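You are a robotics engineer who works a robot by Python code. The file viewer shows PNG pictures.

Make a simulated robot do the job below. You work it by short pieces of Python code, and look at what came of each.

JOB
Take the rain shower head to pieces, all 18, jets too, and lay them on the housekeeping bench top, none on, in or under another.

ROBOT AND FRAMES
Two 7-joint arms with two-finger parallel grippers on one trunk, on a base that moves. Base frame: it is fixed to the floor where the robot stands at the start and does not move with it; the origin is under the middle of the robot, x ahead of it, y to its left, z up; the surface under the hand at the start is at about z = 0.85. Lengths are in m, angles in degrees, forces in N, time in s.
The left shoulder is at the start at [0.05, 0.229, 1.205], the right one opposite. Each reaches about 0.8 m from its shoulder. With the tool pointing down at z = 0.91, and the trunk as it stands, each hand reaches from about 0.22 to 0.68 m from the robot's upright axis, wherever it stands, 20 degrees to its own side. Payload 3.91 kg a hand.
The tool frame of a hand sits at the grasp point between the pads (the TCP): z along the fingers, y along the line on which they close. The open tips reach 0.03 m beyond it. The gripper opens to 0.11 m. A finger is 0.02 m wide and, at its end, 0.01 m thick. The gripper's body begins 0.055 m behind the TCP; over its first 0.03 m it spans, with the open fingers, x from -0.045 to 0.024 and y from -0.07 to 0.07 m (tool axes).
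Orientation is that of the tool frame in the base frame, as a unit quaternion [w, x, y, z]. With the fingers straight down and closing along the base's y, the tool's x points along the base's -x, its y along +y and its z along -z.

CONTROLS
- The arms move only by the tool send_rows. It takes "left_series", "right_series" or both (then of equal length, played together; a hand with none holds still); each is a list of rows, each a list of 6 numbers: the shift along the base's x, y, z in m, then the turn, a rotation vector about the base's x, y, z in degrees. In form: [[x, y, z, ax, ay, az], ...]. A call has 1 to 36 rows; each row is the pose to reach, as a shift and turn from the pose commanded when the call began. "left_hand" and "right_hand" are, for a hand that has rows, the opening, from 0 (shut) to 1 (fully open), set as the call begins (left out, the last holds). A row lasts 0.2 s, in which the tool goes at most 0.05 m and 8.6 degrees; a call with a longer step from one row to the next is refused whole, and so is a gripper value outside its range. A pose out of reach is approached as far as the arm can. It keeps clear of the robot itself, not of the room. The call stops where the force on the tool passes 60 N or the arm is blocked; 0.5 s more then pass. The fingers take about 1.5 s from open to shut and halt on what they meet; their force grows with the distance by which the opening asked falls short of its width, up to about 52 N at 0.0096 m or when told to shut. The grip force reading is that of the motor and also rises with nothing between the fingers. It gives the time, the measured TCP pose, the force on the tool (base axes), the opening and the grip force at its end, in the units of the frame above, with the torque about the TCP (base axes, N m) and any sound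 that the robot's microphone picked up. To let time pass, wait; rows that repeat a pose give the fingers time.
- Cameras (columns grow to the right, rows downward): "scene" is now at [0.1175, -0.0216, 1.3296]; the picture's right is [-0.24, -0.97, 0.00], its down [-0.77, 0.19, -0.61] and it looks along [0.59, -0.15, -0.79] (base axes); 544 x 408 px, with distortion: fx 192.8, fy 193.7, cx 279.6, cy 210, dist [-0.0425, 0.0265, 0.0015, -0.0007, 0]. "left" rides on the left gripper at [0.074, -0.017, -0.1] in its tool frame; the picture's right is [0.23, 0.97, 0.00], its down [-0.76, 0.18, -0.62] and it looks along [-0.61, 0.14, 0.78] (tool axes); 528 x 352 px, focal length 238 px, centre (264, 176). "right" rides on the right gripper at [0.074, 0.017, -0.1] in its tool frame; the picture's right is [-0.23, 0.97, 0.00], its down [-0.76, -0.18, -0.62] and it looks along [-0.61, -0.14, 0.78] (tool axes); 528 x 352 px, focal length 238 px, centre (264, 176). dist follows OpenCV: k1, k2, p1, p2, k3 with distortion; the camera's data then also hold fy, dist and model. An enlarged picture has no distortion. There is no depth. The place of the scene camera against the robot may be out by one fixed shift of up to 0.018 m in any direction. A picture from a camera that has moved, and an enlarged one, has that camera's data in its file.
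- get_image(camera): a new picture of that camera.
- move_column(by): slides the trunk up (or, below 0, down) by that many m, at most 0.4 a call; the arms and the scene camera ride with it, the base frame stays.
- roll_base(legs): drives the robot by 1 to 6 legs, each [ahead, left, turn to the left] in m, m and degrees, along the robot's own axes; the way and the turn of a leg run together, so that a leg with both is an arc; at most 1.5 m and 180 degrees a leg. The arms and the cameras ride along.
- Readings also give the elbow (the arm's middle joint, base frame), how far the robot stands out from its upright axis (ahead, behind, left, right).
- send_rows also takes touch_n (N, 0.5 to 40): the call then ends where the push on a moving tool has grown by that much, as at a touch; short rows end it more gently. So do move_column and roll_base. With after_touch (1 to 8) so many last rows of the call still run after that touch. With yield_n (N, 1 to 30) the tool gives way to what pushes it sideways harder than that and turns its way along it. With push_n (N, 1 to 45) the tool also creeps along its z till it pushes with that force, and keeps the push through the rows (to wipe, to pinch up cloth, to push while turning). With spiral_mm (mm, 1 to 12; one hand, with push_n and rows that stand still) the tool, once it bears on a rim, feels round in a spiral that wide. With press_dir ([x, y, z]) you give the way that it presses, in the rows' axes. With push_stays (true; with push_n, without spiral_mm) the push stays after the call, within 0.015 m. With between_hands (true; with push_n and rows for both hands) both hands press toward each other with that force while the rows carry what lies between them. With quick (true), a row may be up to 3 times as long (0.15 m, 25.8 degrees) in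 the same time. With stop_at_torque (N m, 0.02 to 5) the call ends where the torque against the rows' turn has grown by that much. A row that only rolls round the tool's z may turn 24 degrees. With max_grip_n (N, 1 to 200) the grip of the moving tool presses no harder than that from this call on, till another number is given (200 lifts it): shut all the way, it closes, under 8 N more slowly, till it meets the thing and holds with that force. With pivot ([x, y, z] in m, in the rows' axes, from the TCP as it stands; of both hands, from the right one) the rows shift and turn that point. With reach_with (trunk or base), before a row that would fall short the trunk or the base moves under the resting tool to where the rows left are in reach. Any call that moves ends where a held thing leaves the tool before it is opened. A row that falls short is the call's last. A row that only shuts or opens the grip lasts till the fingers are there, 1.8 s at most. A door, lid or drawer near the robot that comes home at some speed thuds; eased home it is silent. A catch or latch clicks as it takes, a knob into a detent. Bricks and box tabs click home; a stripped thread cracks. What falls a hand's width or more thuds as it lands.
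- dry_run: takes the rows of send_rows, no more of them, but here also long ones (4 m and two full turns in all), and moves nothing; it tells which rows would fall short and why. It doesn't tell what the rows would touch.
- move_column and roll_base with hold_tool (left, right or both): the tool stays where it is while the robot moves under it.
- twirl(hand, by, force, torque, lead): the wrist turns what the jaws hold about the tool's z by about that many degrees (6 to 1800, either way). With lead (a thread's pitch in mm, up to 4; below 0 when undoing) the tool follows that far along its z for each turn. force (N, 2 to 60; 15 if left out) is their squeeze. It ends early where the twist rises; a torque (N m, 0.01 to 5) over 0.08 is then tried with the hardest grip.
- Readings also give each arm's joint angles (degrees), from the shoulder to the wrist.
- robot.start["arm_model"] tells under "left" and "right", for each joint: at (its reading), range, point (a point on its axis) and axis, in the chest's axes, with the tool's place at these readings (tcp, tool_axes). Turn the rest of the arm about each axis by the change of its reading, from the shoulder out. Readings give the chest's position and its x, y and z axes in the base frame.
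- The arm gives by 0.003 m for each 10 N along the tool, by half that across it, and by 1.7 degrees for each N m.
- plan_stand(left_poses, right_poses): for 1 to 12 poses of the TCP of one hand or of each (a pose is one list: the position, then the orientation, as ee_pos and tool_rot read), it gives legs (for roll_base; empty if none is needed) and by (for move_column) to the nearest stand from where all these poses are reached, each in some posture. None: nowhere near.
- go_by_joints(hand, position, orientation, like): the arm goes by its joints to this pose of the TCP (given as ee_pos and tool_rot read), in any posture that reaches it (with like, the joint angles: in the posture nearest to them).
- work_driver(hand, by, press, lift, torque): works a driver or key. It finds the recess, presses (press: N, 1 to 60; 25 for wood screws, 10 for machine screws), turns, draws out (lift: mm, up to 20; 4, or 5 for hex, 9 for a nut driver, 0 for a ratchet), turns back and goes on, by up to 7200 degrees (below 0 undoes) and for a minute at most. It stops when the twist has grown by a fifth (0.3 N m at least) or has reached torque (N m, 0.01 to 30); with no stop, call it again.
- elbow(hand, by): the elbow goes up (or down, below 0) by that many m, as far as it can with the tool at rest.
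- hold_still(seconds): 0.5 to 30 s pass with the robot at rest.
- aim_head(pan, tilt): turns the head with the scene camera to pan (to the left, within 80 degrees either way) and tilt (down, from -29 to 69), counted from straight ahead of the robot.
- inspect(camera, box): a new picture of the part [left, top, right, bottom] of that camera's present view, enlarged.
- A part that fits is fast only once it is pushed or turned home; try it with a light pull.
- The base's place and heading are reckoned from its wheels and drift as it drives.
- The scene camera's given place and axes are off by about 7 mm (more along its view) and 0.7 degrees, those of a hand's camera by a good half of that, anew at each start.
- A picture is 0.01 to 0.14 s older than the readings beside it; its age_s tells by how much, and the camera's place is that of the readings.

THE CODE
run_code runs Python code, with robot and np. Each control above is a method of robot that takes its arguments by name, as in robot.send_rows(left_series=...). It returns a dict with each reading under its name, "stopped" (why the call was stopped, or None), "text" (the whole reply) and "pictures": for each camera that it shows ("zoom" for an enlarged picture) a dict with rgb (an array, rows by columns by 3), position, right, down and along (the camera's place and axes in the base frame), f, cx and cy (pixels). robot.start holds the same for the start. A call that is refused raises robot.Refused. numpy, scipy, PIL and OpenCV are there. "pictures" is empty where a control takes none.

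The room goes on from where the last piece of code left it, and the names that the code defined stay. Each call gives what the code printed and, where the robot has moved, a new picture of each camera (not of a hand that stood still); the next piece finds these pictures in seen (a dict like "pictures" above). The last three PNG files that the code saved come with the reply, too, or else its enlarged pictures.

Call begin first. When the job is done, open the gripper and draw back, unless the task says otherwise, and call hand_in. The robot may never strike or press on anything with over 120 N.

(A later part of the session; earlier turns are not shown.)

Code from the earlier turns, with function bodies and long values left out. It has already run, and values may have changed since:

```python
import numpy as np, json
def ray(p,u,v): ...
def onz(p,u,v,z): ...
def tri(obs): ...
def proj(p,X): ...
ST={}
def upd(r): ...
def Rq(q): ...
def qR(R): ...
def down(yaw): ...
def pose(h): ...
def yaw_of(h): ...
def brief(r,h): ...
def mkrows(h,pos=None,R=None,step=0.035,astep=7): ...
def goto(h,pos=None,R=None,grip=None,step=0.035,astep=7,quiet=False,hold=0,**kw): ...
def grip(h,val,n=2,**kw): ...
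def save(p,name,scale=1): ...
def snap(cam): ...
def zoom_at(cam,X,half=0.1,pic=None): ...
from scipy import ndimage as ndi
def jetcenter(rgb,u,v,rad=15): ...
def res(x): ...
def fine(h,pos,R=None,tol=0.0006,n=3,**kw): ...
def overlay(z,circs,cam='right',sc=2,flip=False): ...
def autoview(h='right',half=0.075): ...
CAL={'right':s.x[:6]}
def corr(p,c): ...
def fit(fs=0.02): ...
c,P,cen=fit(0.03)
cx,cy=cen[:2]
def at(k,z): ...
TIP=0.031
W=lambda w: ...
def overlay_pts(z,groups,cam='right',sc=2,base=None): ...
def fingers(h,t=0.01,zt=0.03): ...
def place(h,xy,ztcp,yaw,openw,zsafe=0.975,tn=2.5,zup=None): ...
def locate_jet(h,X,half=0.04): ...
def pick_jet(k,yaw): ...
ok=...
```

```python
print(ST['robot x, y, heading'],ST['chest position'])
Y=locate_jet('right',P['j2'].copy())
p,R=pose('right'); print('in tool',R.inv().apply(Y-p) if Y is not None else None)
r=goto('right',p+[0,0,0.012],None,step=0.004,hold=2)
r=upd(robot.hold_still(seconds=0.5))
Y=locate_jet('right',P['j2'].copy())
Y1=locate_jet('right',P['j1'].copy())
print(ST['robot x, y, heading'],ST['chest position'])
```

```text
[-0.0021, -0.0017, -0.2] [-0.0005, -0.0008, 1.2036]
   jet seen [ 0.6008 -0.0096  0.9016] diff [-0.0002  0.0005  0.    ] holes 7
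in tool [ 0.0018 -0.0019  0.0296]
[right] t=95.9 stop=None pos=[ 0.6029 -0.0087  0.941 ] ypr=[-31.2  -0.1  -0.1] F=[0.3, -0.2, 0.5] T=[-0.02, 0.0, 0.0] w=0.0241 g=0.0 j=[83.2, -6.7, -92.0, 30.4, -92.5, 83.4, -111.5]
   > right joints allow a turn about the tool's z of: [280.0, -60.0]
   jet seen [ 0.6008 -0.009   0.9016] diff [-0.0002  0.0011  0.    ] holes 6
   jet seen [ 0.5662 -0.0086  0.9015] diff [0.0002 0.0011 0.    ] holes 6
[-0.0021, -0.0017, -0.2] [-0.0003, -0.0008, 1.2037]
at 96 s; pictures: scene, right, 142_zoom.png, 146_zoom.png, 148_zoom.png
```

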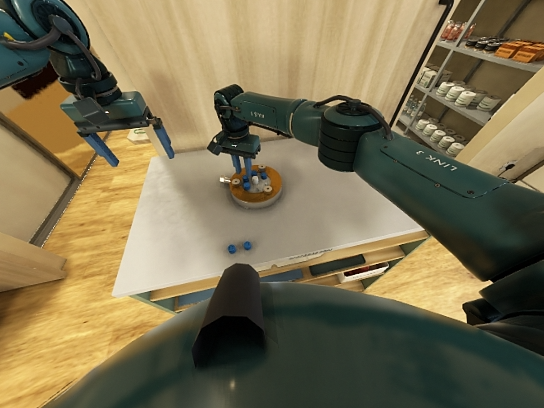

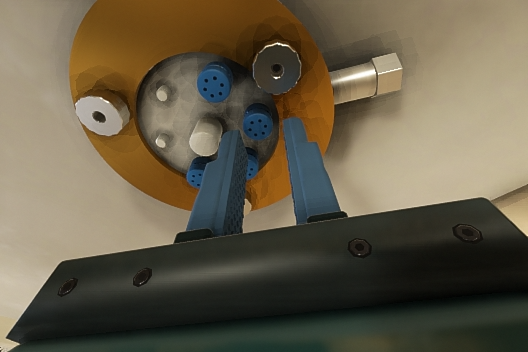

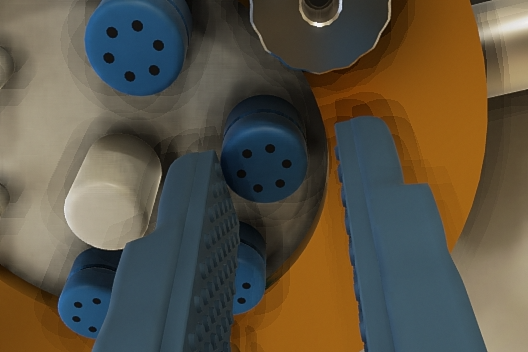

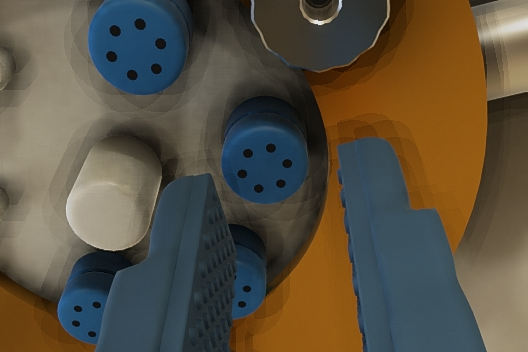

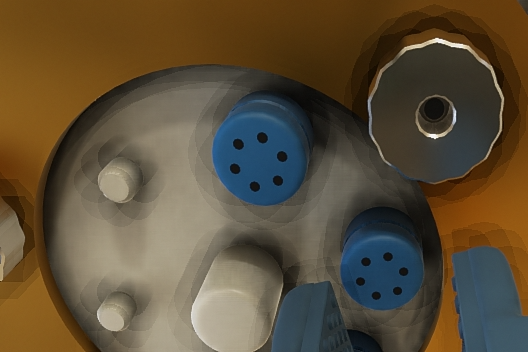

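```python
def pick_jet(k,yaw,hover=True):
    h='right'; X=P[k].copy(); out=(X-cen);out[2]=0;out/=np.linalg.norm(out)
    if hover:
        r=goto(h,[X[0],X[1],0.975],down(yaw),grip=W(0.0238),quiet=True)
        r=goto(h,[X[0],X[1],0.946],down(yaw),step=0.01,quiet=True,hold=1)
    upd(robot.hold_still(seconds=0.6))
    Y=locate_jet(h,X)
    if Y is None: print('not seen'); return False
    T=Y+out*0.0003-down(yaw).apply([0,0.0007,0])
    fine(h,[T[0],T[1],0.941],down(yaw),tol=0.0008,n=2)
    r=goto(h,[T[0],T[1],0.893+TIP],down(yaw),step=0.003,touch_n=3,quiet=True)
    if r['stopped']: return False
    print('   at',pose(h)[0],'target',T)
    r=upd(robot.send_rows(right_series=[[0]*6]*2,right_hand=0.0,max_grip_n=20)); print('   w',r['right_width'],r['right_wrist_force'])
    if not 0.016<r['right_width']<0.0195: return False
    p0,_=pose(h)
    r=goto(h,p0+[0,0,0.02],None,step=0.0015,touch_n=12)
    if r['stopped']: return False
    r=goto(h,[p0[0],p0[1],0.975],None,step=0.01,quiet=True)
    return 0.016<r['right_width']<0.0195
ok=True
for k,yaw,y,hv in [('j2',-31,-0.03,False),('j3',-91,-0.075,True)]:
    if not ok: break
    ok=pick_jet(k,yaw,hv); print(k,ok)
    if ok: ok=place('right',[0.375,y],0.890,-90,0.032)
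print(ok)
```

```text
jet seen [ 0.6007 -0.0091  0.9016] diff [-0.0002  0.001   0.    ] holes 6
fine right [ 0.6002 -0.0085  0.9415] [-30.6   0.3   0.2]
   at [ 0.599  -0.0109  0.9246] target [ 0.6005 -0.0094  0.9016]
   w 0.0176 [-4.2, -2.9, 0.7]
[right] t=103.9 stop=None pos=[ 0.6003 -0.0099  0.9442] ypr=[-31.   0.  -0.] F=[0.6, 0.2, 0.6] T=[-0.04, 0.01, 0.02] w=0.0176 g=19.6 j=[83.4, -5.0, -92.1, 33.7, -92.5, 83.6, -109.9]
   > right joints allow a turn about the tool's z of: [280.0, -60.0]
   > heard: pop
j2 True
[right] t=110.5 stop=stopped in row 8 (right hand): the force on the tool changed by as much as was asked; the commanded pose now lies on the row's line, as far along as the tool got pos=[ 0.3743 -0.029   0.8915] ypr=[-90.3   0.2   0.1] F=[0.3, 0.0, 0.8] T=[0.0, 0.01, 0.01] w=0.0176 g=19.5 j=[77.0, 21.2, -98.4, 105.6, -105.1, 80.8, -3.2]
   > right joints allow a turn about the tool's z of: [190.0, -170.0]
   > stopped in row 8 (right hand): the force on the tool changed by as much as was asked; the commanded pose now lies on the row's line, as far along as the tool got
   touch z 0.8915 expected 0.89
   jet seen [ 0.618  -0.0396  0.9017] diff [-0.     0.001  0.   ] holes 6
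fine right [ 0.6185 -0.041   0.94  ] [-91.   -0.3  -0.5]
   at [ 0.6153 -0.04    0.9242] target [ 0.6176 -0.0396  0.9017]
   w 0.0175 [1.8, 0.8, -0.1]
[right] t=124.2 stop=None pos=[ 0.617  -0.0382  0.9434] ypr=[-91.1   0.2   0.3] F=[0.0, 0.4, 0.1] T=[0.02, 0.0, -0.04] w=0.0175 g=17.9 j=[82.9, -5.1, -90.1, 27.0, -93.4, 84.0, -56.7]
   > right joints allow a turn about the tool's z of: [230.0, -110.0]
   > heard: pop
j3 True
[right] t=131.2 stop=stopped in row 9 (right hand): the force on the tool changed by as much as was asked; the commanded pose now lies on the row's line, as far along as the tool got pos=[ 0.3722 -0.0749  0.8894] ypr=[-89.8   0.   -0. ] F=[-0.3, -0.3, 1.2] T=[-0.04, 0.03, 0.01] w=0.0175 g=17.4 j=[76.4, 29.8, -98.4, 110.9, -106.5, 80.3, -6.7]
   > right joints allow a turn about the tool's z of: [200.0, -170.0]
   > stopped in row 9 (right hand): the force on the tool changed by as much as was asked; the commanded pose now lies on the row's line, as far along as the tool got
   touch z 0.8894 expected 0.89
True
at 134 s; pictures: scene, right, 152_zoom.png, 169_zoom.png
```

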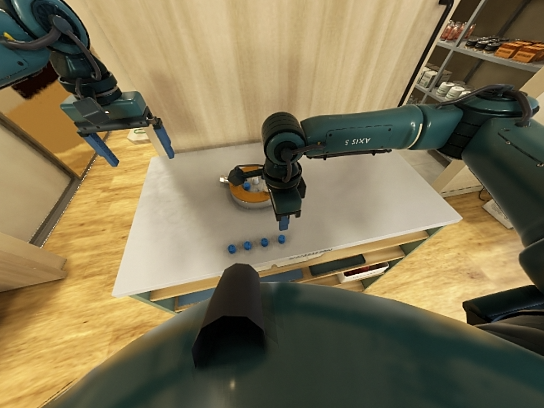

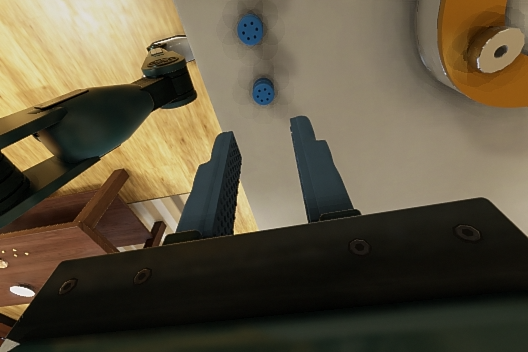

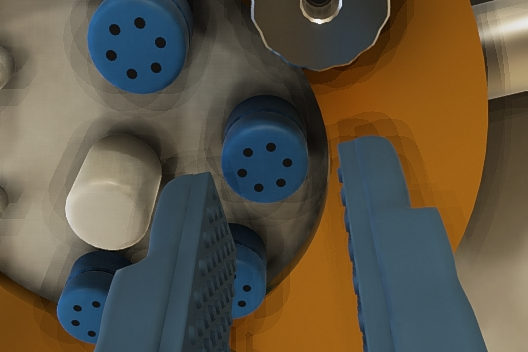

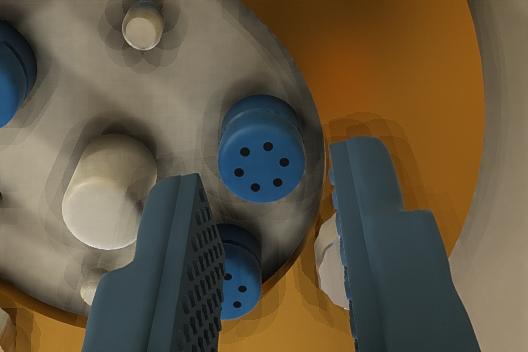

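```python
ok=True
for k,yaw,y in [('j4',-151,-0.12),('j1',-151,-0.165)]:
    if not ok: break
    ok=pick_jet(k,yaw); print(k,ok)
    if ok: ok=place('right',[0.375,y],0.890,-90,0.032)
print(ok)
```

```text
jet seen [ 0.6014 -0.0714  0.9017] diff [ 0.0012 -0.0007  0.    ] holes 6
fine right [ 0.6021 -0.0712  0.9415] [-151.     0.1   -0. ]
   at [ 0.6001 -0.0712  0.9235] target [ 0.6012 -0.071   0.9017]
   w 0.0178 [-2.0, 2.4, 0.3]
[right] t=144.7 stop=None pos=[ 0.6003 -0.072   0.9448] ypr=[-151.    -0.3   -0.3] F=[0.1, -0.4, 0.2] T=[0.0, -0.01, 0.0] w=0.0178 g=17.8 j=[82.3, 7.1, -88.8, 46.7, -96.1, 84.9, 10.7]
   > right joints allow a turn about the tool's z of: [160.0, -180.0]
   > heard: pop
j4 True
[right] t=151.8 stop=stopped in row 10 (right hand): the force on the tool changed by as much as was asked; the commanded pose now lies on the row's line, as far along as the tool got pos=[ 0.3728 -0.1192  0.8907] ypr=[-90.2  -0.2  -0. ] F=[-0.1, 0.6, 0.6] T=[0.01, 0.0, 0.0] w=0.0178 g=17.4 j=[75.3, 38.0, -97.3, 114.7, -107.7, 80.3, -10.8]
   > right joints allow a turn about the tool's z of: [190.0, -160.0]
   > stopped in row 10 (right hand): the force on the tool changed by as much as was asked; the commanded pose now lies on the row's line, as far along as the tool got
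   touch z 0.8907 expected 0.89
   jet seen [ 0.5651 -0.0116  0.9015] diff [-0.0009 -0.0019  0.    ] holes 6
fine right [ 0.5635 -0.0096  0.9401] [-151.     0.1   -0. ]
   at [ 0.5652 -0.0112  0.9231] target [ 0.5646 -0.0107  0.9015]
   w 0.0179 [-2.9, 3.9, 0.5]
[right] t=165.1 stop=None pos=[ 0.5657 -0.0129  0.9425] ypr=[-150.7    0.1   -0.3] F=[0.0, 1.3, 0.5] T=[0.01, 0.02, -0.01] w=0.0179 g=18.4 j=[81.3, 3.3, -88.4, 52.9, -97.7, 85.8, 20.3]
   > right joints allow a turn about the tool's z of: [150.0, -190.0]
   > heard: pop
j1 True
[right] t=172.2 stop=stopped in row 10 (right hand): the force on the tool changed by as much as was asked; the commanded pose now lies on the row's line, as far along as the tool got pos=[ 0.3761 -0.1659  0.8892] ypr=[-89.8   0.2  -0.3] F=[0.1, 0.6, 0.4] T=[0.01, -0.02, 0.01] w=0.0179 g=18.7 j=[75.1, 46.3, -96.2, 116.7, -106.9, 80.0, -17.7]
   > right joints allow a turn about the tool's z of: [210.0, -150.0]
   > stopped in row 10 (right hand): the force on the tool changed by as much as was asked; the commanded pose now lies on the row's line, as far along as the tool got
   touch z 0.8892 expected 0.89
True
at 175 s; pictures: scene, right, 187_zoom.png, 204_zoom.png
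```

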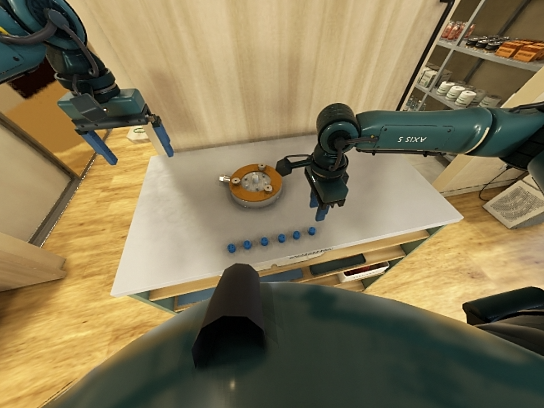

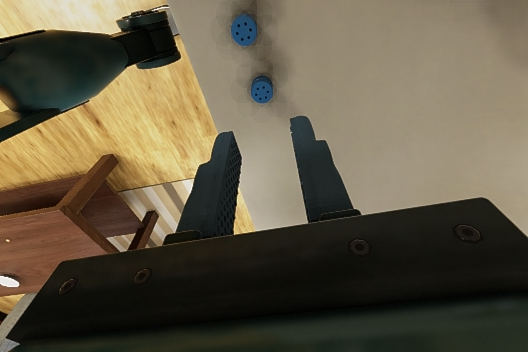

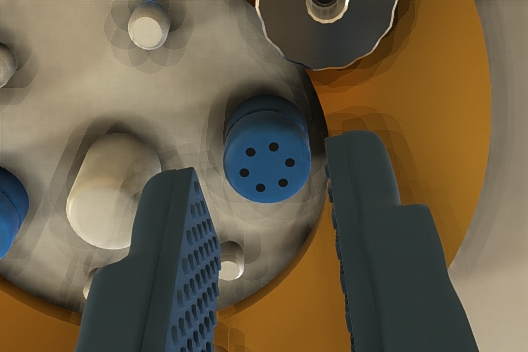

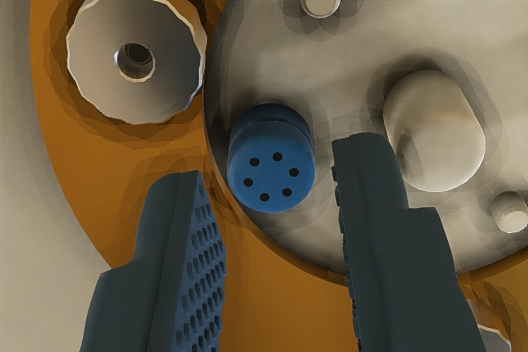

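```python
r=goto('right',[0.56,-0.02,0.99],down(-60),grip=W(0.11),quiet=True,hold=2)
upd(robot.hold_still(seconds=0.6))
za=zoom_at('right',cen,0.075)
r=goto('right',[0.595,-0.01,0.99],down(-120),quiet=True,hold=2)
upd(robot.hold_still(seconds=0.6))
zb=zoom_at('right',cen,0.075)
circs=[([cx,cy,0.8885],0.084),([cx,cy,0.908],0.009)]+[(P[k],0.0125) for k in 'ABC']
save(overlay(za,circs),'a.png');save(overlay(zb,circs),'b.png')
```

```text
at 181 s; pictures: scene, right, a.png, b.png
```

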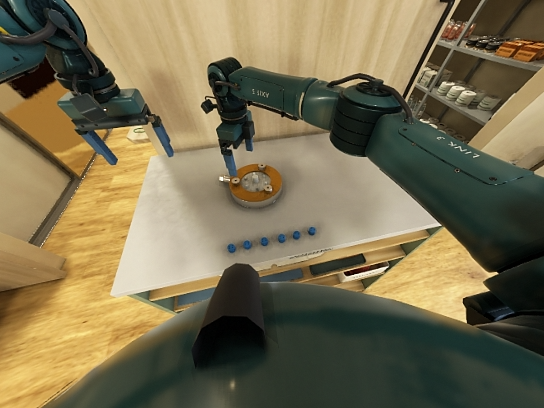

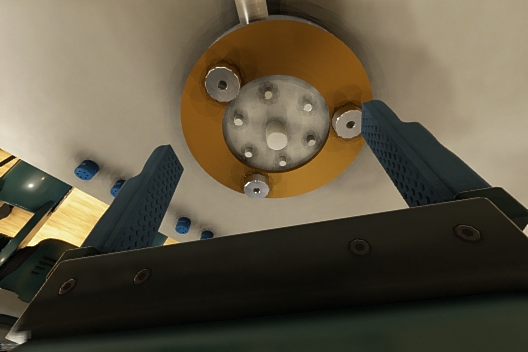

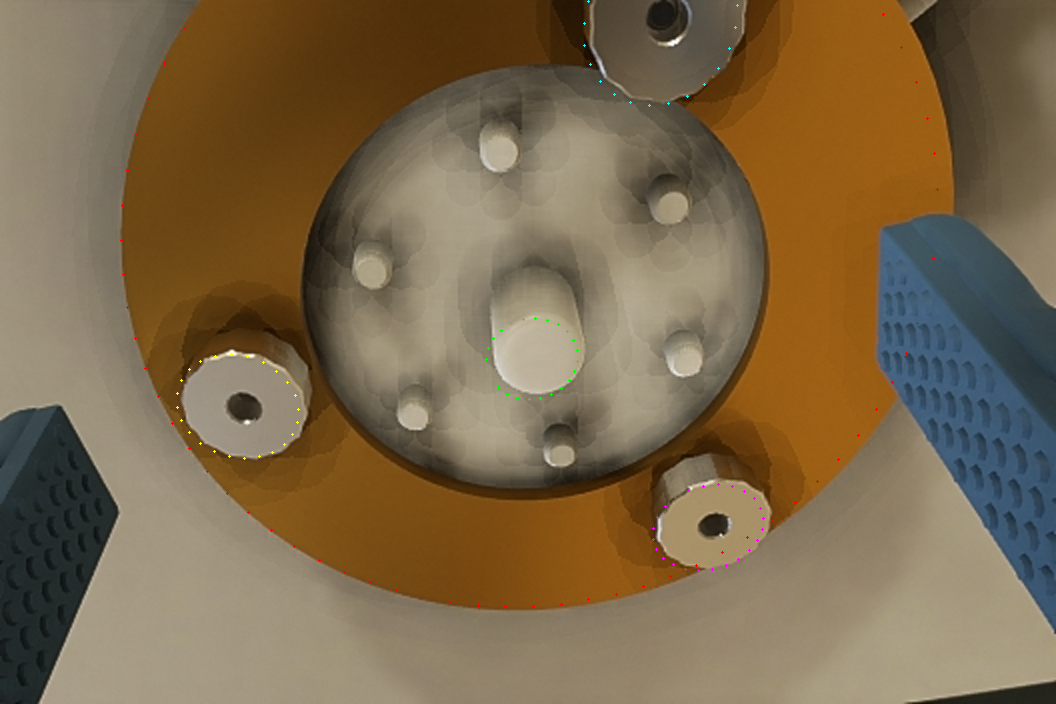

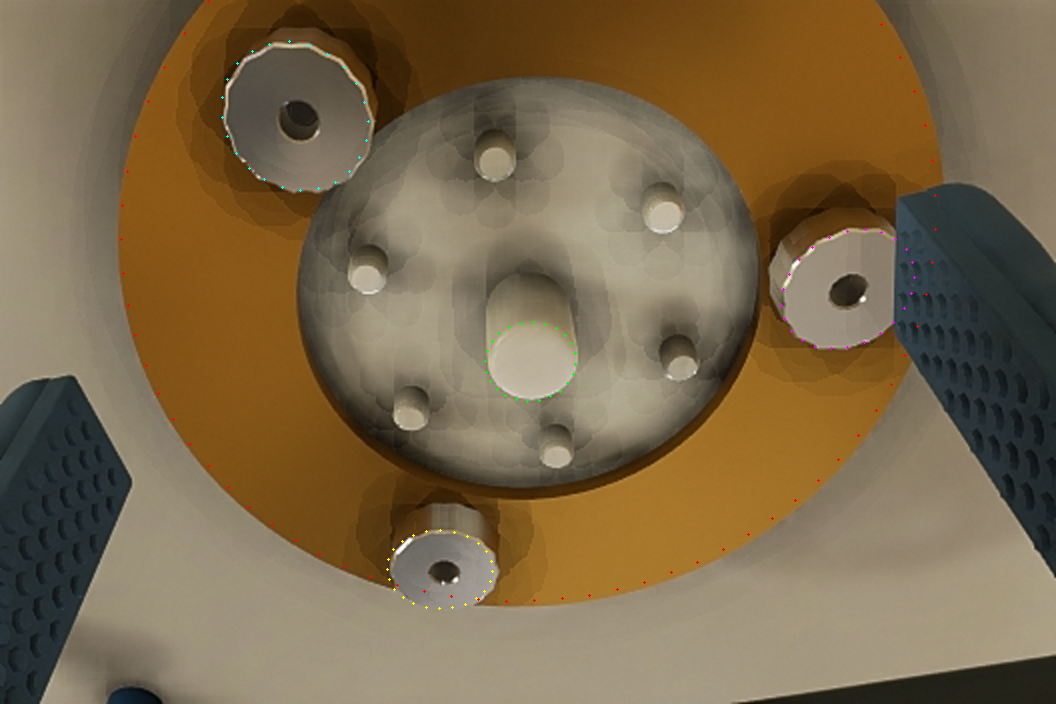

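```python
qa,qb=corr(za,CAL['right']),corr(zb,CAL['right'])
N={}
for k,a,b in [('C',(244.5,408),(444,572)),('B',(713,524),(848,290)),('A',(666,21),(299,121))]:
    pa=onz(qa,a[0]/2-.25,a[1]/2-.25,0.9045);pb=onz(qb,b[0]/2-.25,b[1]/2-.25,0.9045)
    N[k]=(pa+pb)/2;print(k,pa,pb,P[k])
def over_nut(k,yaw=-120):
    h='right';X=N[k]
    goto(h,[X[0],X[1],0.975],down(yaw),grip=W(0.036),quiet=True)
    goto(h,[X[0],X[1],0.944],down(yaw),step=0.01,quiet=True,hold=1)
    fine(h,[X[0],X[1],0.942],down(yaw),tol=0.0008,n=2)
    r=goto(h,[X[0],X[1],0.8925+TIP],down(yaw),step=0.003,touch_n=3,quiet=True)
    if r['stopped']: return False
    fine(h,[X[0],X[1],0.8925+TIP],down(yaw),tol=0.0008,n=2)
    return True
ok=over_nut('C')
z=zoom_at('right',N['C'],0.03)
```

```text
C [ 0.5303 -0.0693  0.9045] [ 0.5293 -0.0707  0.9045] [ 0.5289 -0.0697  0.9044]
B [ 0.6372 -0.0702  0.9045] [ 0.6369 -0.0717  0.9045] [ 0.6366 -0.0718  0.9045]
A [0.5848 0.023  0.9045] [0.5844 0.0214 0.9045] [0.5841 0.0221 0.9042]
fine right [ 0.5286 -0.0706  0.9444] [-120.     0.3    0.1]
fine right [ 0.5294 -0.0698  0.9231] [-120.2   -0.2   -0.1]
at 188 s; pictures: scene, right, 234_zoom.png
```

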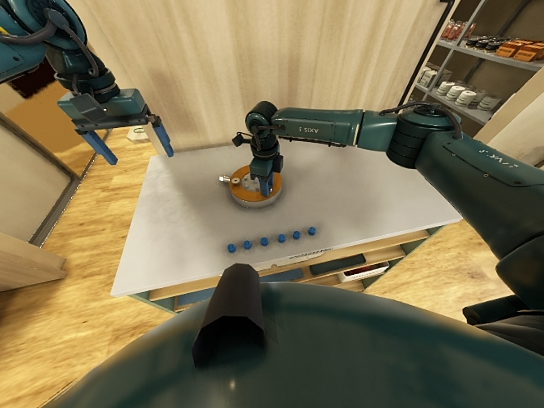

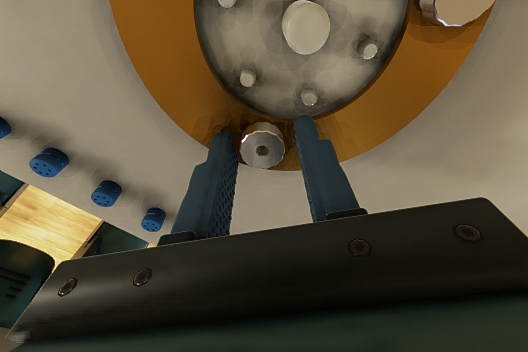

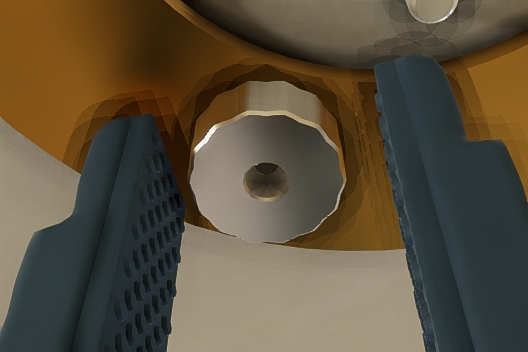

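```python
s0=zoom_at('scene',cen,0.1)
robot.send_rows(right_series=[[0]*6],max_grip_n=200)
r=upd(robot.twirl(hand='right',by=-90,force=15,lead=-1.5));brief(r,'right')
z=zoom_at('right',N['C'],0.04)
s1=zoom_at('scene',cen,0.1)
```

```text
[right] t=195.4 stop=None pos=[ 0.5275 -0.07    0.9244] ypr=[-29.5   0.1  -0.4] F=[0.4, 0.2, -0.1] T=[-0.02, 0.01, -0.01] w=0.0397 g=0.1 j=[81.8, 18.2, -93.1, 74.4, -96.2, 82.9, -93.7]
   > fingers rolled: -90.0
   > strokes: 2
at 195 s; pictures: scene, right, 237_zoom.png, 241_zoom.png, 243_zoom.png
```

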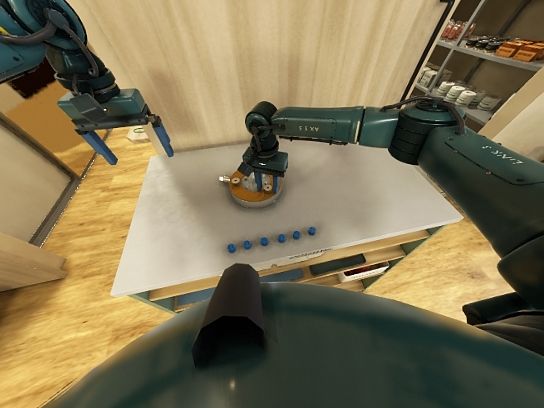

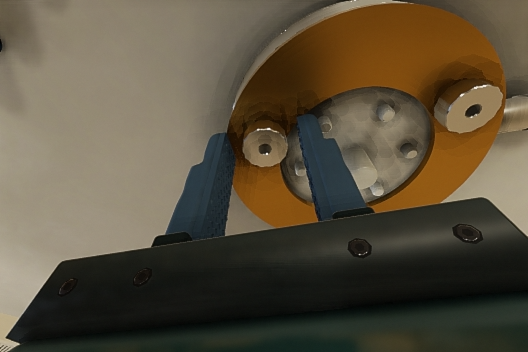

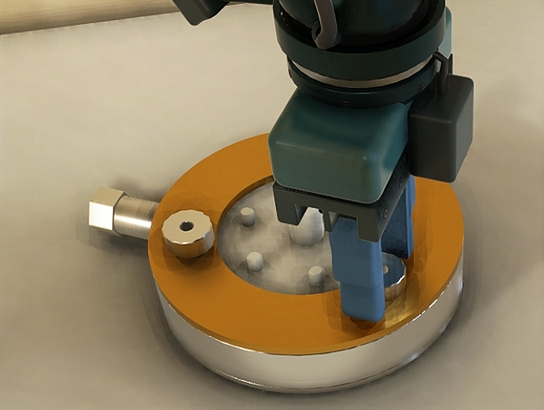

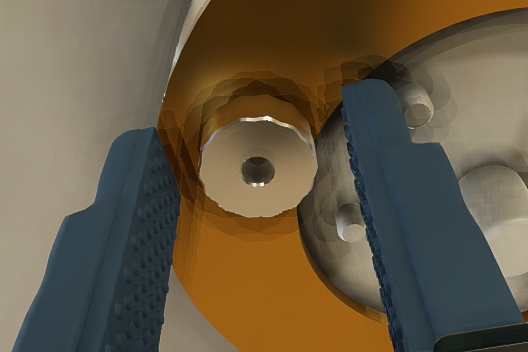

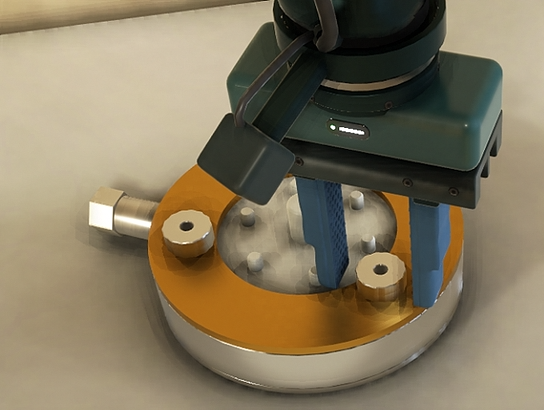

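```python
r=goto('left',[0.45,0.33,1.12],None,quiet=True)
r=goto('right',[N['C'][0],N['C'][1],0.9240],down(-120),quiet=True); fine('right',[N['C'][0],N['C'][1],0.924],down(-120),tol=0.0008,n=2)
r=upd(robot.twirl(hand='right',by=-720,force=15,lead=-1.5));brief(r,'right')
z=zoom_at('right',N['C'],0.04)
s1=zoom_at('scene',cen,0.07)
```

```text
fine right [ 0.5301 -0.0694  0.9255] [-119.7   -0.2   -0.1]
[right] t=260.6 stop=None pos=[ 0.5276 -0.0718  0.9272] ypr=[-119.1   -0.2    0.4] F=[0.5, -0.8, 0.4] T=[-0.01, 0.0, 0.01] w=0.0375 g=0.2 j=[79.1, 18.9, -87.0, 75.2, -99.8, 86.5, -4.5]
   > fingers rolled: -720.0
   > strokes: 6
at 261 s; pictures: scene, right, left, 251_zoom.png, 253_zoom.png
```

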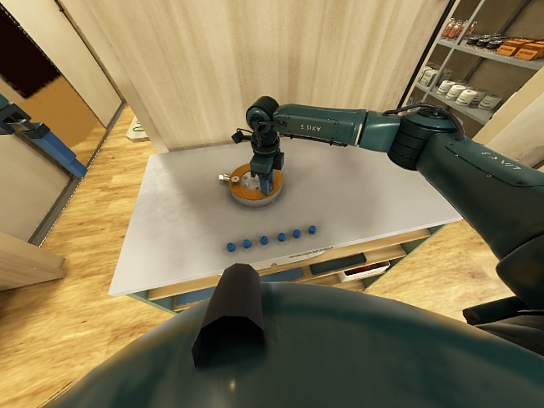

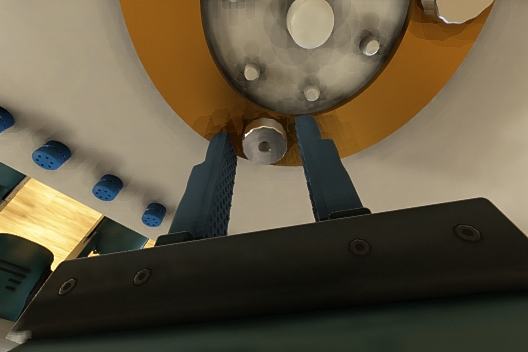

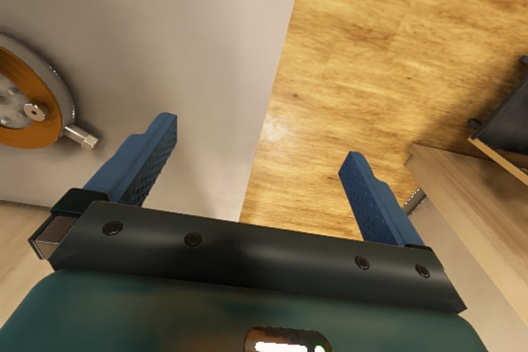

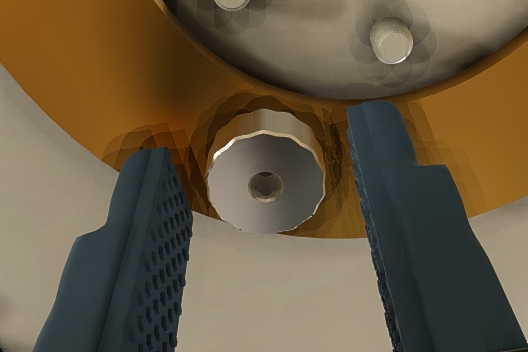

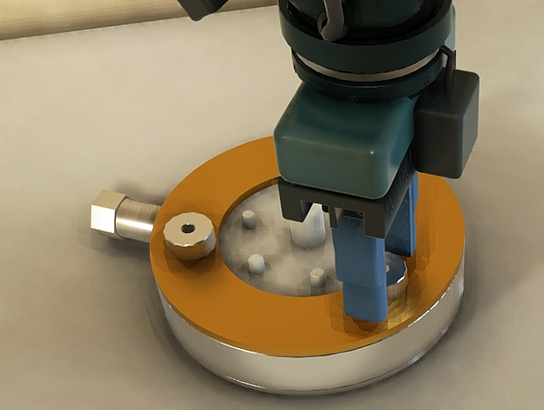

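```python
r=upd(robot.twirl(hand='right',by=-1440,force=15,lead=-1.5));brief(r,'right')
z=zoom_at('right',N['C'],0.04)
s1=zoom_at('scene',cen,0.07)
```

```text
[right] t=307.4 stop=it has come off its thread and is still held pos=[ 0.5271 -0.0723  0.9346] ypr=[21.6 -0.1  0.9] F=[-1.2, 0.3, -0.9] T=[-0.04, 0.02, -0.02] w=0.0237 g=13.9 j=[82.5, 19.5, -90.9, 75.8, -95.7, 84.1, -145.0]
   > fingers rolled: -680.0
   > strokes: 5
   > stopped: it has come off its thread and is still held
at 307 s; pictures: scene, right, 257_zoom.png, 259_zoom.png
```

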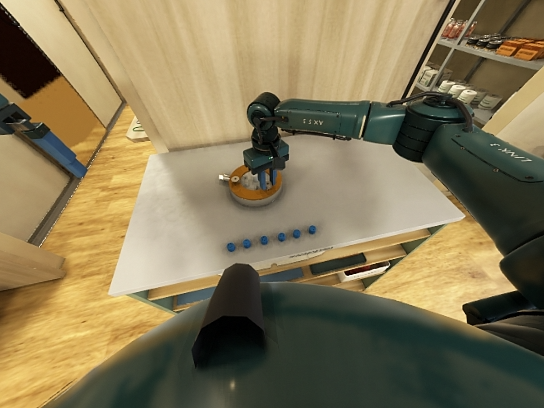

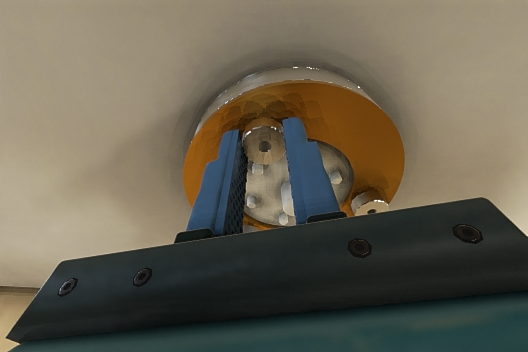

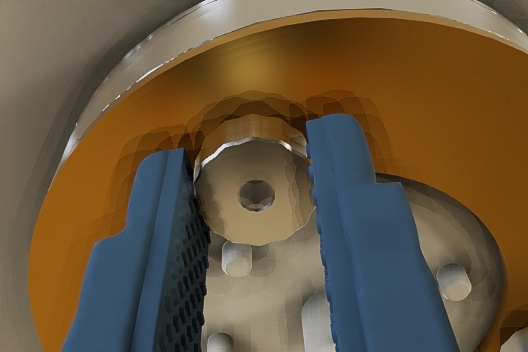

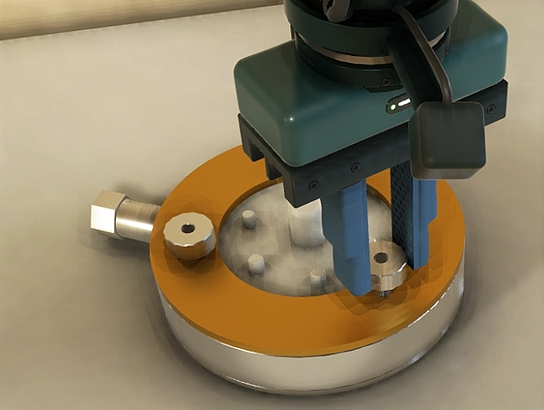

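```python
p0,_=pose('right')
r=goto('right',p0+[0,0,0.02],None,step=0.002,touch_n=5)
r=goto('right',[p0[0],p0[1],0.975],None,step=0.01,quiet=True)
r=goto('right',[0.47,-0.09,0.975],down(-30),quiet=True,hold=2)
s1=zoom_at('scene',[0.51,-0.07,0.91],0.05)
z=zoom_at('right',N['C']-[0,0,0.01],0.04)
```

```text
[right] t=309.9 stop=None pos=[ 0.5262 -0.072   0.9533] ypr=[21.6 -0.1  0.9] F=[0.0, 0.6, -0.6] T=[0.0, 0.01, -0.01] w=0.023 g=50.1 j=[84.2, 20.0, -90.0, 77.0, -94.5, 85.9, -144.6]
   > right joints allow a turn about the tool's z of: [320.0, -20.0]
at 313 s; pictures: scene, right, 265_zoom.png, 267_zoom.png
```

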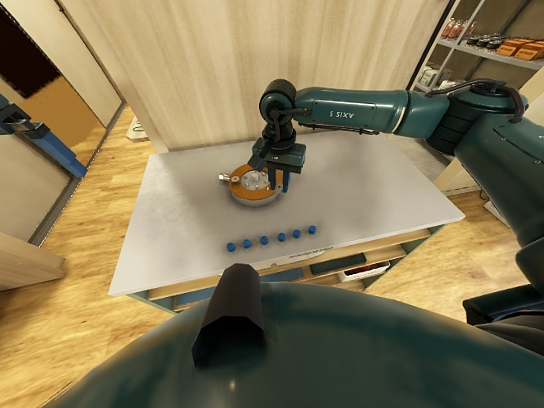

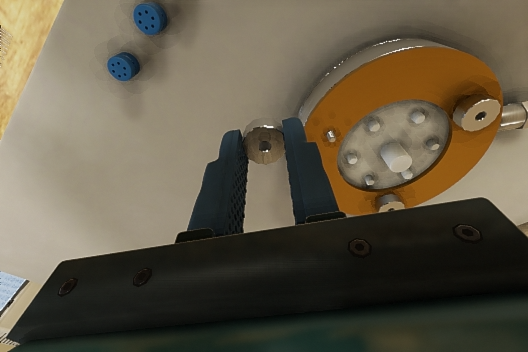

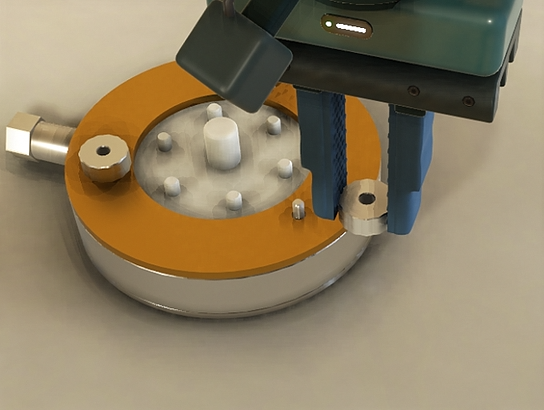

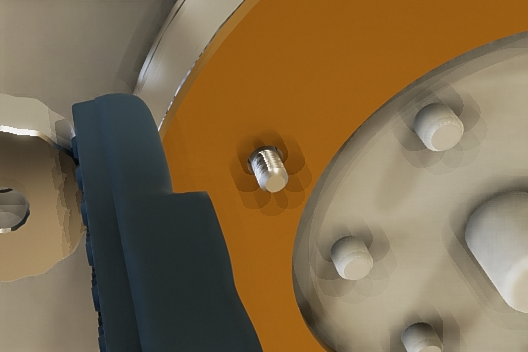

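```python
ok=place('right',[0.435,0.06],0.8855,-90,0.038)
print(ok)
if ok:
    r=goto('right',[0.56,-0.02,0.99],down(-60),grip=W(0.11),quiet=True,hold=2)
    upd(robot.hold_still(seconds=0.6))
    za=zoom_at('right',cen,0.085)
    circs=[([cx,cy,0.8885],0.084),([cx,cy,0.908],0.009)]+[(N[k],0.0125) for k in 'ABC']
    save(overlay(za,circs),'a.png')
```

```text
[right] t=318.7 stop=stopped in row 7 (right hand): the force on the tool changed by as much as was asked; the commanded pose now lies on the row's line, as far along as the tool got pos=[0.4366 0.0599 0.8906] ypr=[-90.2   0.2  -0.2] F=[-0.3, 0.9, 0.4] T=[0.01, 0.0, -0.01] w=0.023 g=49.6 j=[76.4, 3.0, -93.4, 79.2, -102.6, 83.7, -12.5]
   > right joints allow a turn about the tool's z of: [190.0, -160.0]
   > stopped in row 7 (right hand): the force on the tool changed by as much as was asked; the commanded pose now lies on the row's line, as far along as the tool got
   touch z 0.8906 expected 0.8855
UNEXPECTED
False
at 319 s; pictures: scene, right
```

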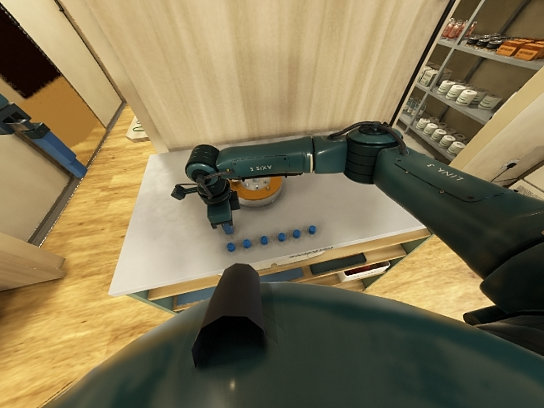

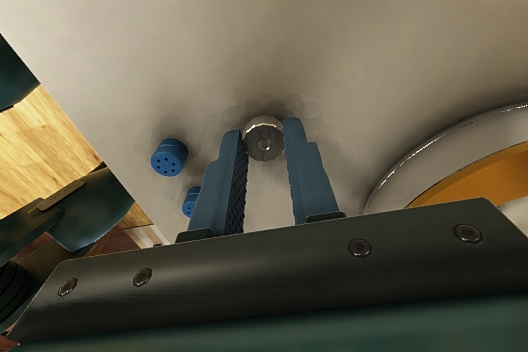

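```python
p0,_=pose('right')
r=goto('right',p0+[0,0,-0.008],None,step=0.001,touch_n=4)
z=zoom_at('right',[p0[0],p0[1],0.86],0.025)
r=goto('right',[p0[0],p0[1],0.93],None,step=0.01)
r=goto('right',[0.40,0.0,1.0],down(0),hold=1)
z=zoom_at('scene',[0.40,0.0,0.97],0.02)
```

```text
[right] t=319.9 stop=stopped in row 4 (right hand): the force on the tool changed by as much as was asked; the commanded pose now lies on the row's line, as far along as the tool got pos=[0.4365 0.0595 0.8906] ypr=[-90.3  -0.1  -0.1] F=[-0.6, -0.3, -0.1] T=[0.01, 0.03, 0.01] w=0.023 g=49.3 j=[76.3, 3.2, -93.4, 79.4, -102.7, 83.5, -12.4]
   > right joints allow a turn about the tool's z of: [190.0, -160.0]
   > stopped in row 4 (right hand): the force on the tool changed by as much as was asked; the commanded pose now lies on the row's line, as far along as the tool got
[right] t=321.1 stop=None pos=[0.4363 0.0611 0.9304] ypr=[-90.3  -0.1  -0.1] F=[-0.5, 0.1, -0.5] T=[-0.01, -0.01, 0.0] w=0.023 g=49.9 j=[80.0, 3.7, -90.7, 81.7, -99.7, 87.2, -11.4]
   > right joints allow a turn about the tool's z of: [200.0, -160.0]
[right] t=324.3 stop=None pos=[ 0.3999 -0.0013  0.9982] ypr=[ 0.3 -0.1  0. ] F=[0.1, 0.3, 0.2] T=[0.0, 0.02, 0.0] w=0.023 g=50.2 j=[88.0, 16.5, -88.4, 101.5, -91.8, 91.4, -95.2]
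   > right joints allow a turn about the tool's z of: [270.0, -70.0]
at 324 s; pictures: scene, right, 275_zoom.png, 279_zoom.png
```

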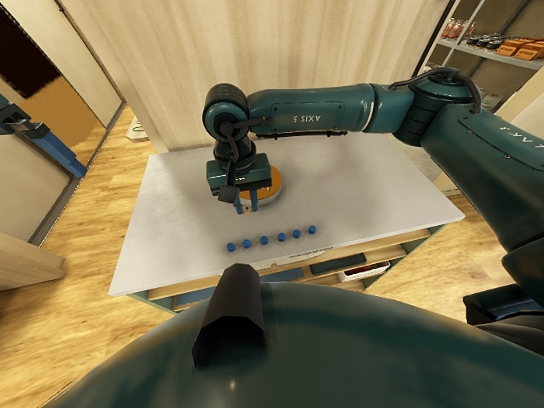

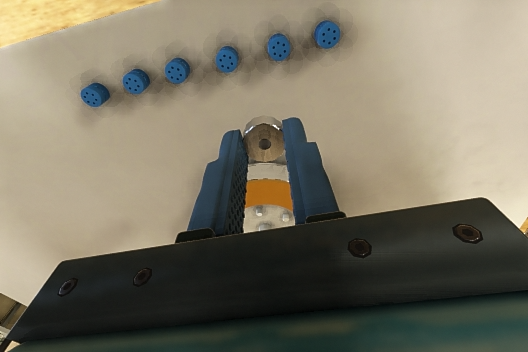

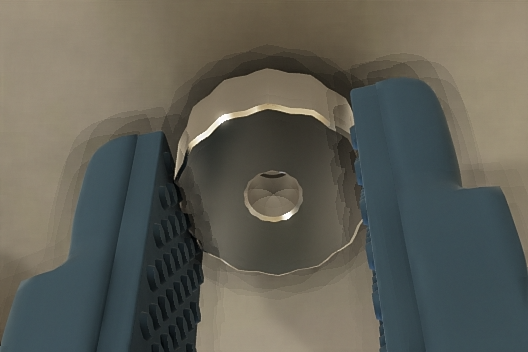

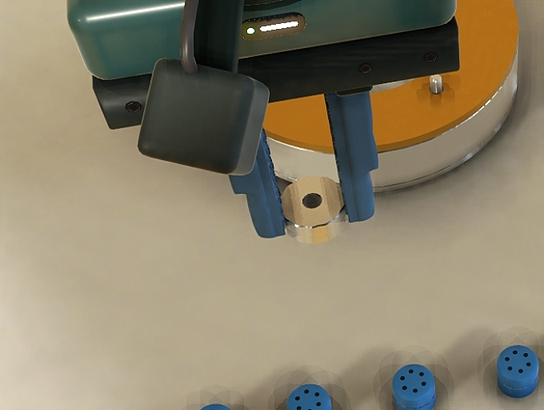

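```python
ok=place('right',[0.435,0.06],0.8905,-90,0.038)
print(ok)
if ok:
    z=zoom_at('right',[0.435,0.06,0.86],0.04)
    r=goto('right',[0.56,-0.02,0.99],down(-60),grip=W(0.11),quiet=True,hold=2)
    upd(robot.hold_still(seconds=0.6))
    za=zoom_at('right',cen,0.095)
    circs=[([cx,cy,0.8885],0.084),([cx,cy,0.908],0.009)]+[(N[k],0.0125) for k in 'ABC']
    save(overlay(za,circs),'a.png');save(z,'b.png')
```

```text
[right] t=330.9 stop=stopped in row 10 (right hand): the force on the tool changed by as much as was asked; the commanded pose now lies on the row's line, as far along as the tool got pos=[0.4336 0.0603 0.8894] ypr=[-90.    0.1  -0.4] F=[0.1, -0.5, 1.2] T=[0.01, -0.01, -0.03] w=0.023 g=50.4 j=[77.4, 3.0, -94.8, 79.5, -101.5, 82.7, -12.3]
   > right joints allow a turn about the tool's z of: [190.0, -160.0]
   > stopped in row 10 (right hand): the force on the tool changed by as much as was asked; the commanded pose now lies on the row's line, as far along as the tool got
   touch z 0.8894 expected 0.8905
True
at 336 s; pictures: scene, right, a.png, b.png
```

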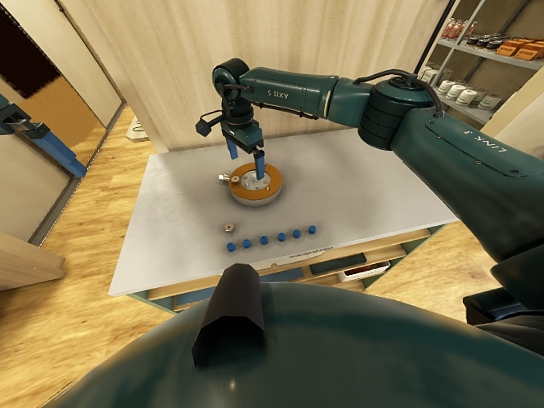

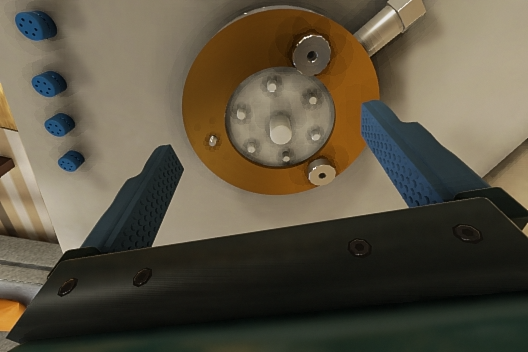

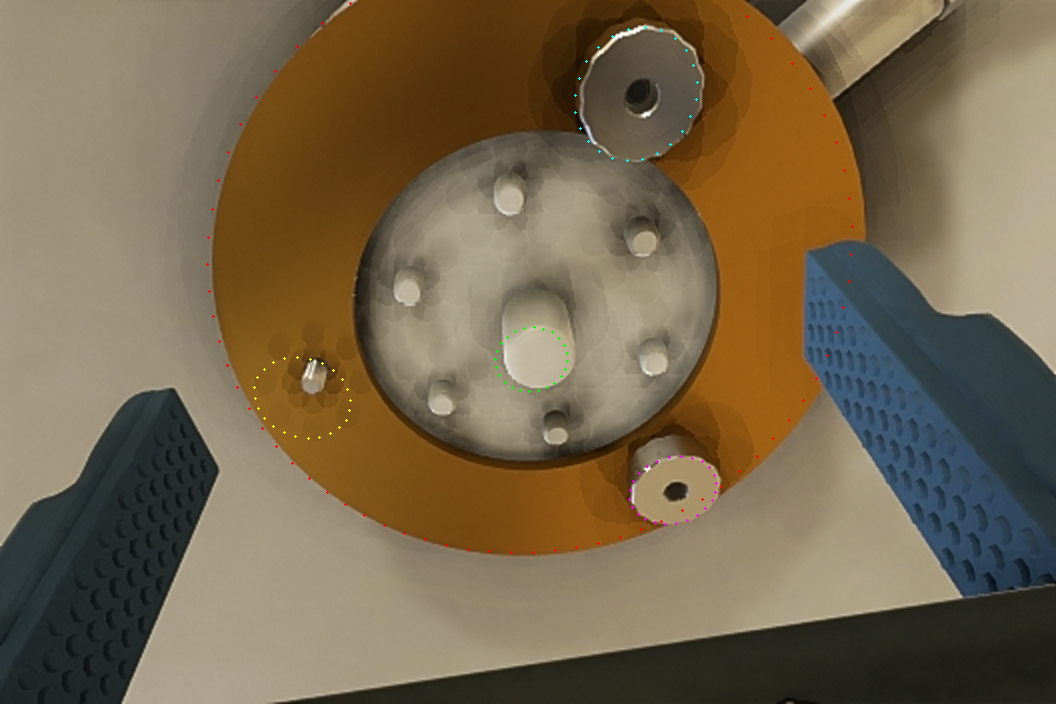

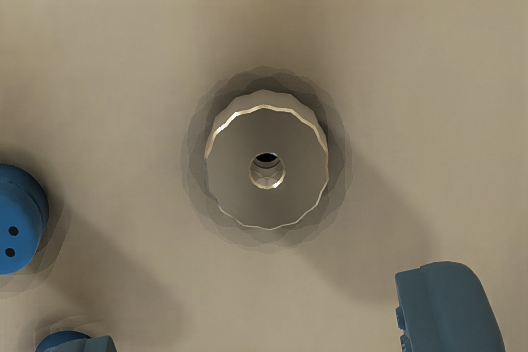

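```python
ok=over_nut('A');print(ok)
if ok:
    z=zoom_at('right',N['A'],0.03)
    r=upd(robot.twirl(hand='right',by=-1800,force=15,lead=-1.1));brief(r,'right')
    z=zoom_at('right',N['A'],0.04)
    s1=zoom_at('scene',cen,0.07)
```

```text
fine right [0.5836 0.0214 0.9411] [-119.8    0.    -0. ]
fine right [0.5845 0.0217 0.9235] [-120.2   -0.3   -0.1]
True
[right] t=405.8 stop=None pos=[0.5802 0.0212 0.9274] ypr=[10.2  0.4  0.1] F=[-0.4, 0.5, 0.3] T=[0.01, 0.01, 0.02] w=0.0396 g=0.1 j=[83.3, -7.7, -94.2, 35.2, -90.8, 82.9, -147.0]
   > fingers rolled: -850.0
   > strokes: 6
at 406 s; pictures: scene, right, 302_zoom.png, 305_zoom.png, 307_zoom.png
```

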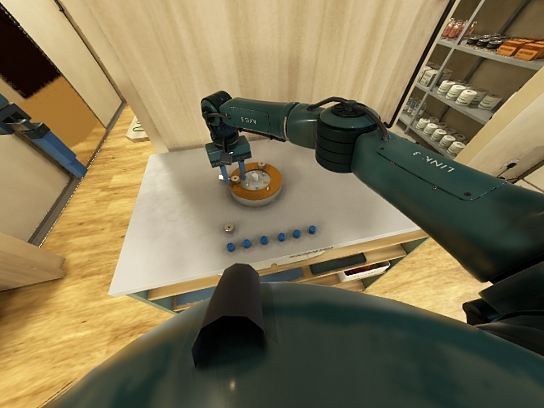

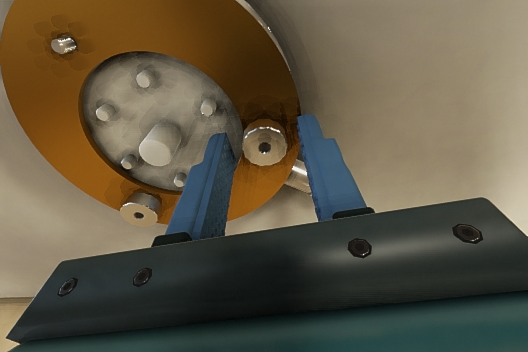

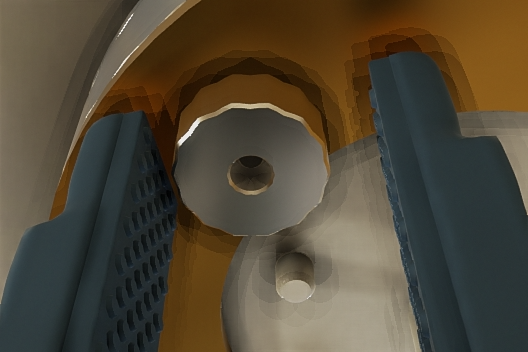

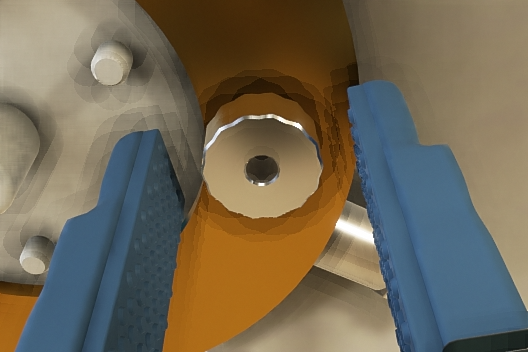

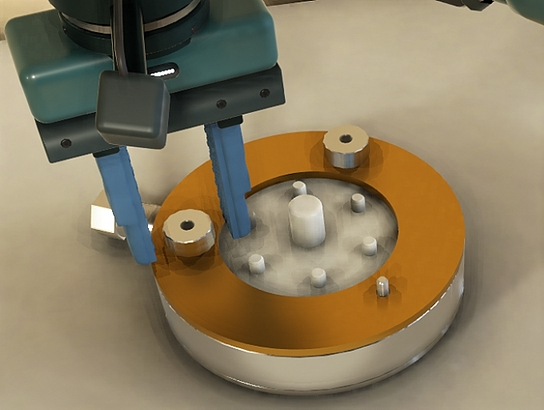

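```python
def recentre(k,zz):
    X=N[k]
    goto('right',[X[0],X[1],zz],down(-120),quiet=True); fine('right',[X[0],X[1],zz],down(-120),tol=0.0008,n=2)
recentre('A',0.9255)
r=upd(robot.twirl(hand='right',by=-1080,force=15,lead=-1.1));brief(r,'right')
z=zoom_at('right',N['A'],0.04)
s1=zoom_at('scene',cen,0.07)
```

```text
fine right [0.5838 0.0213 0.9266] [-120.5    0.2   -0.3]
[right] t=457.5 stop=it has come off its thread and is still held pos=[0.5814 0.0227 0.9331] ypr=[ 9.9 -0.2 -0.7] F=[0.7, -1.2, 0.3] T=[-0.06, -0.02, 0.01] w=0.0235 g=14.7 j=[84.3, -8.1, -95.1, 35.3, -90.4, 83.2, -146.1]
   > fingers rolled: -670.0
   > strokes: 5
   > stopped: it has come off its thread and is still held
at 457 s; pictures: scene, right, 314_zoom.png, 316_zoom.png
```

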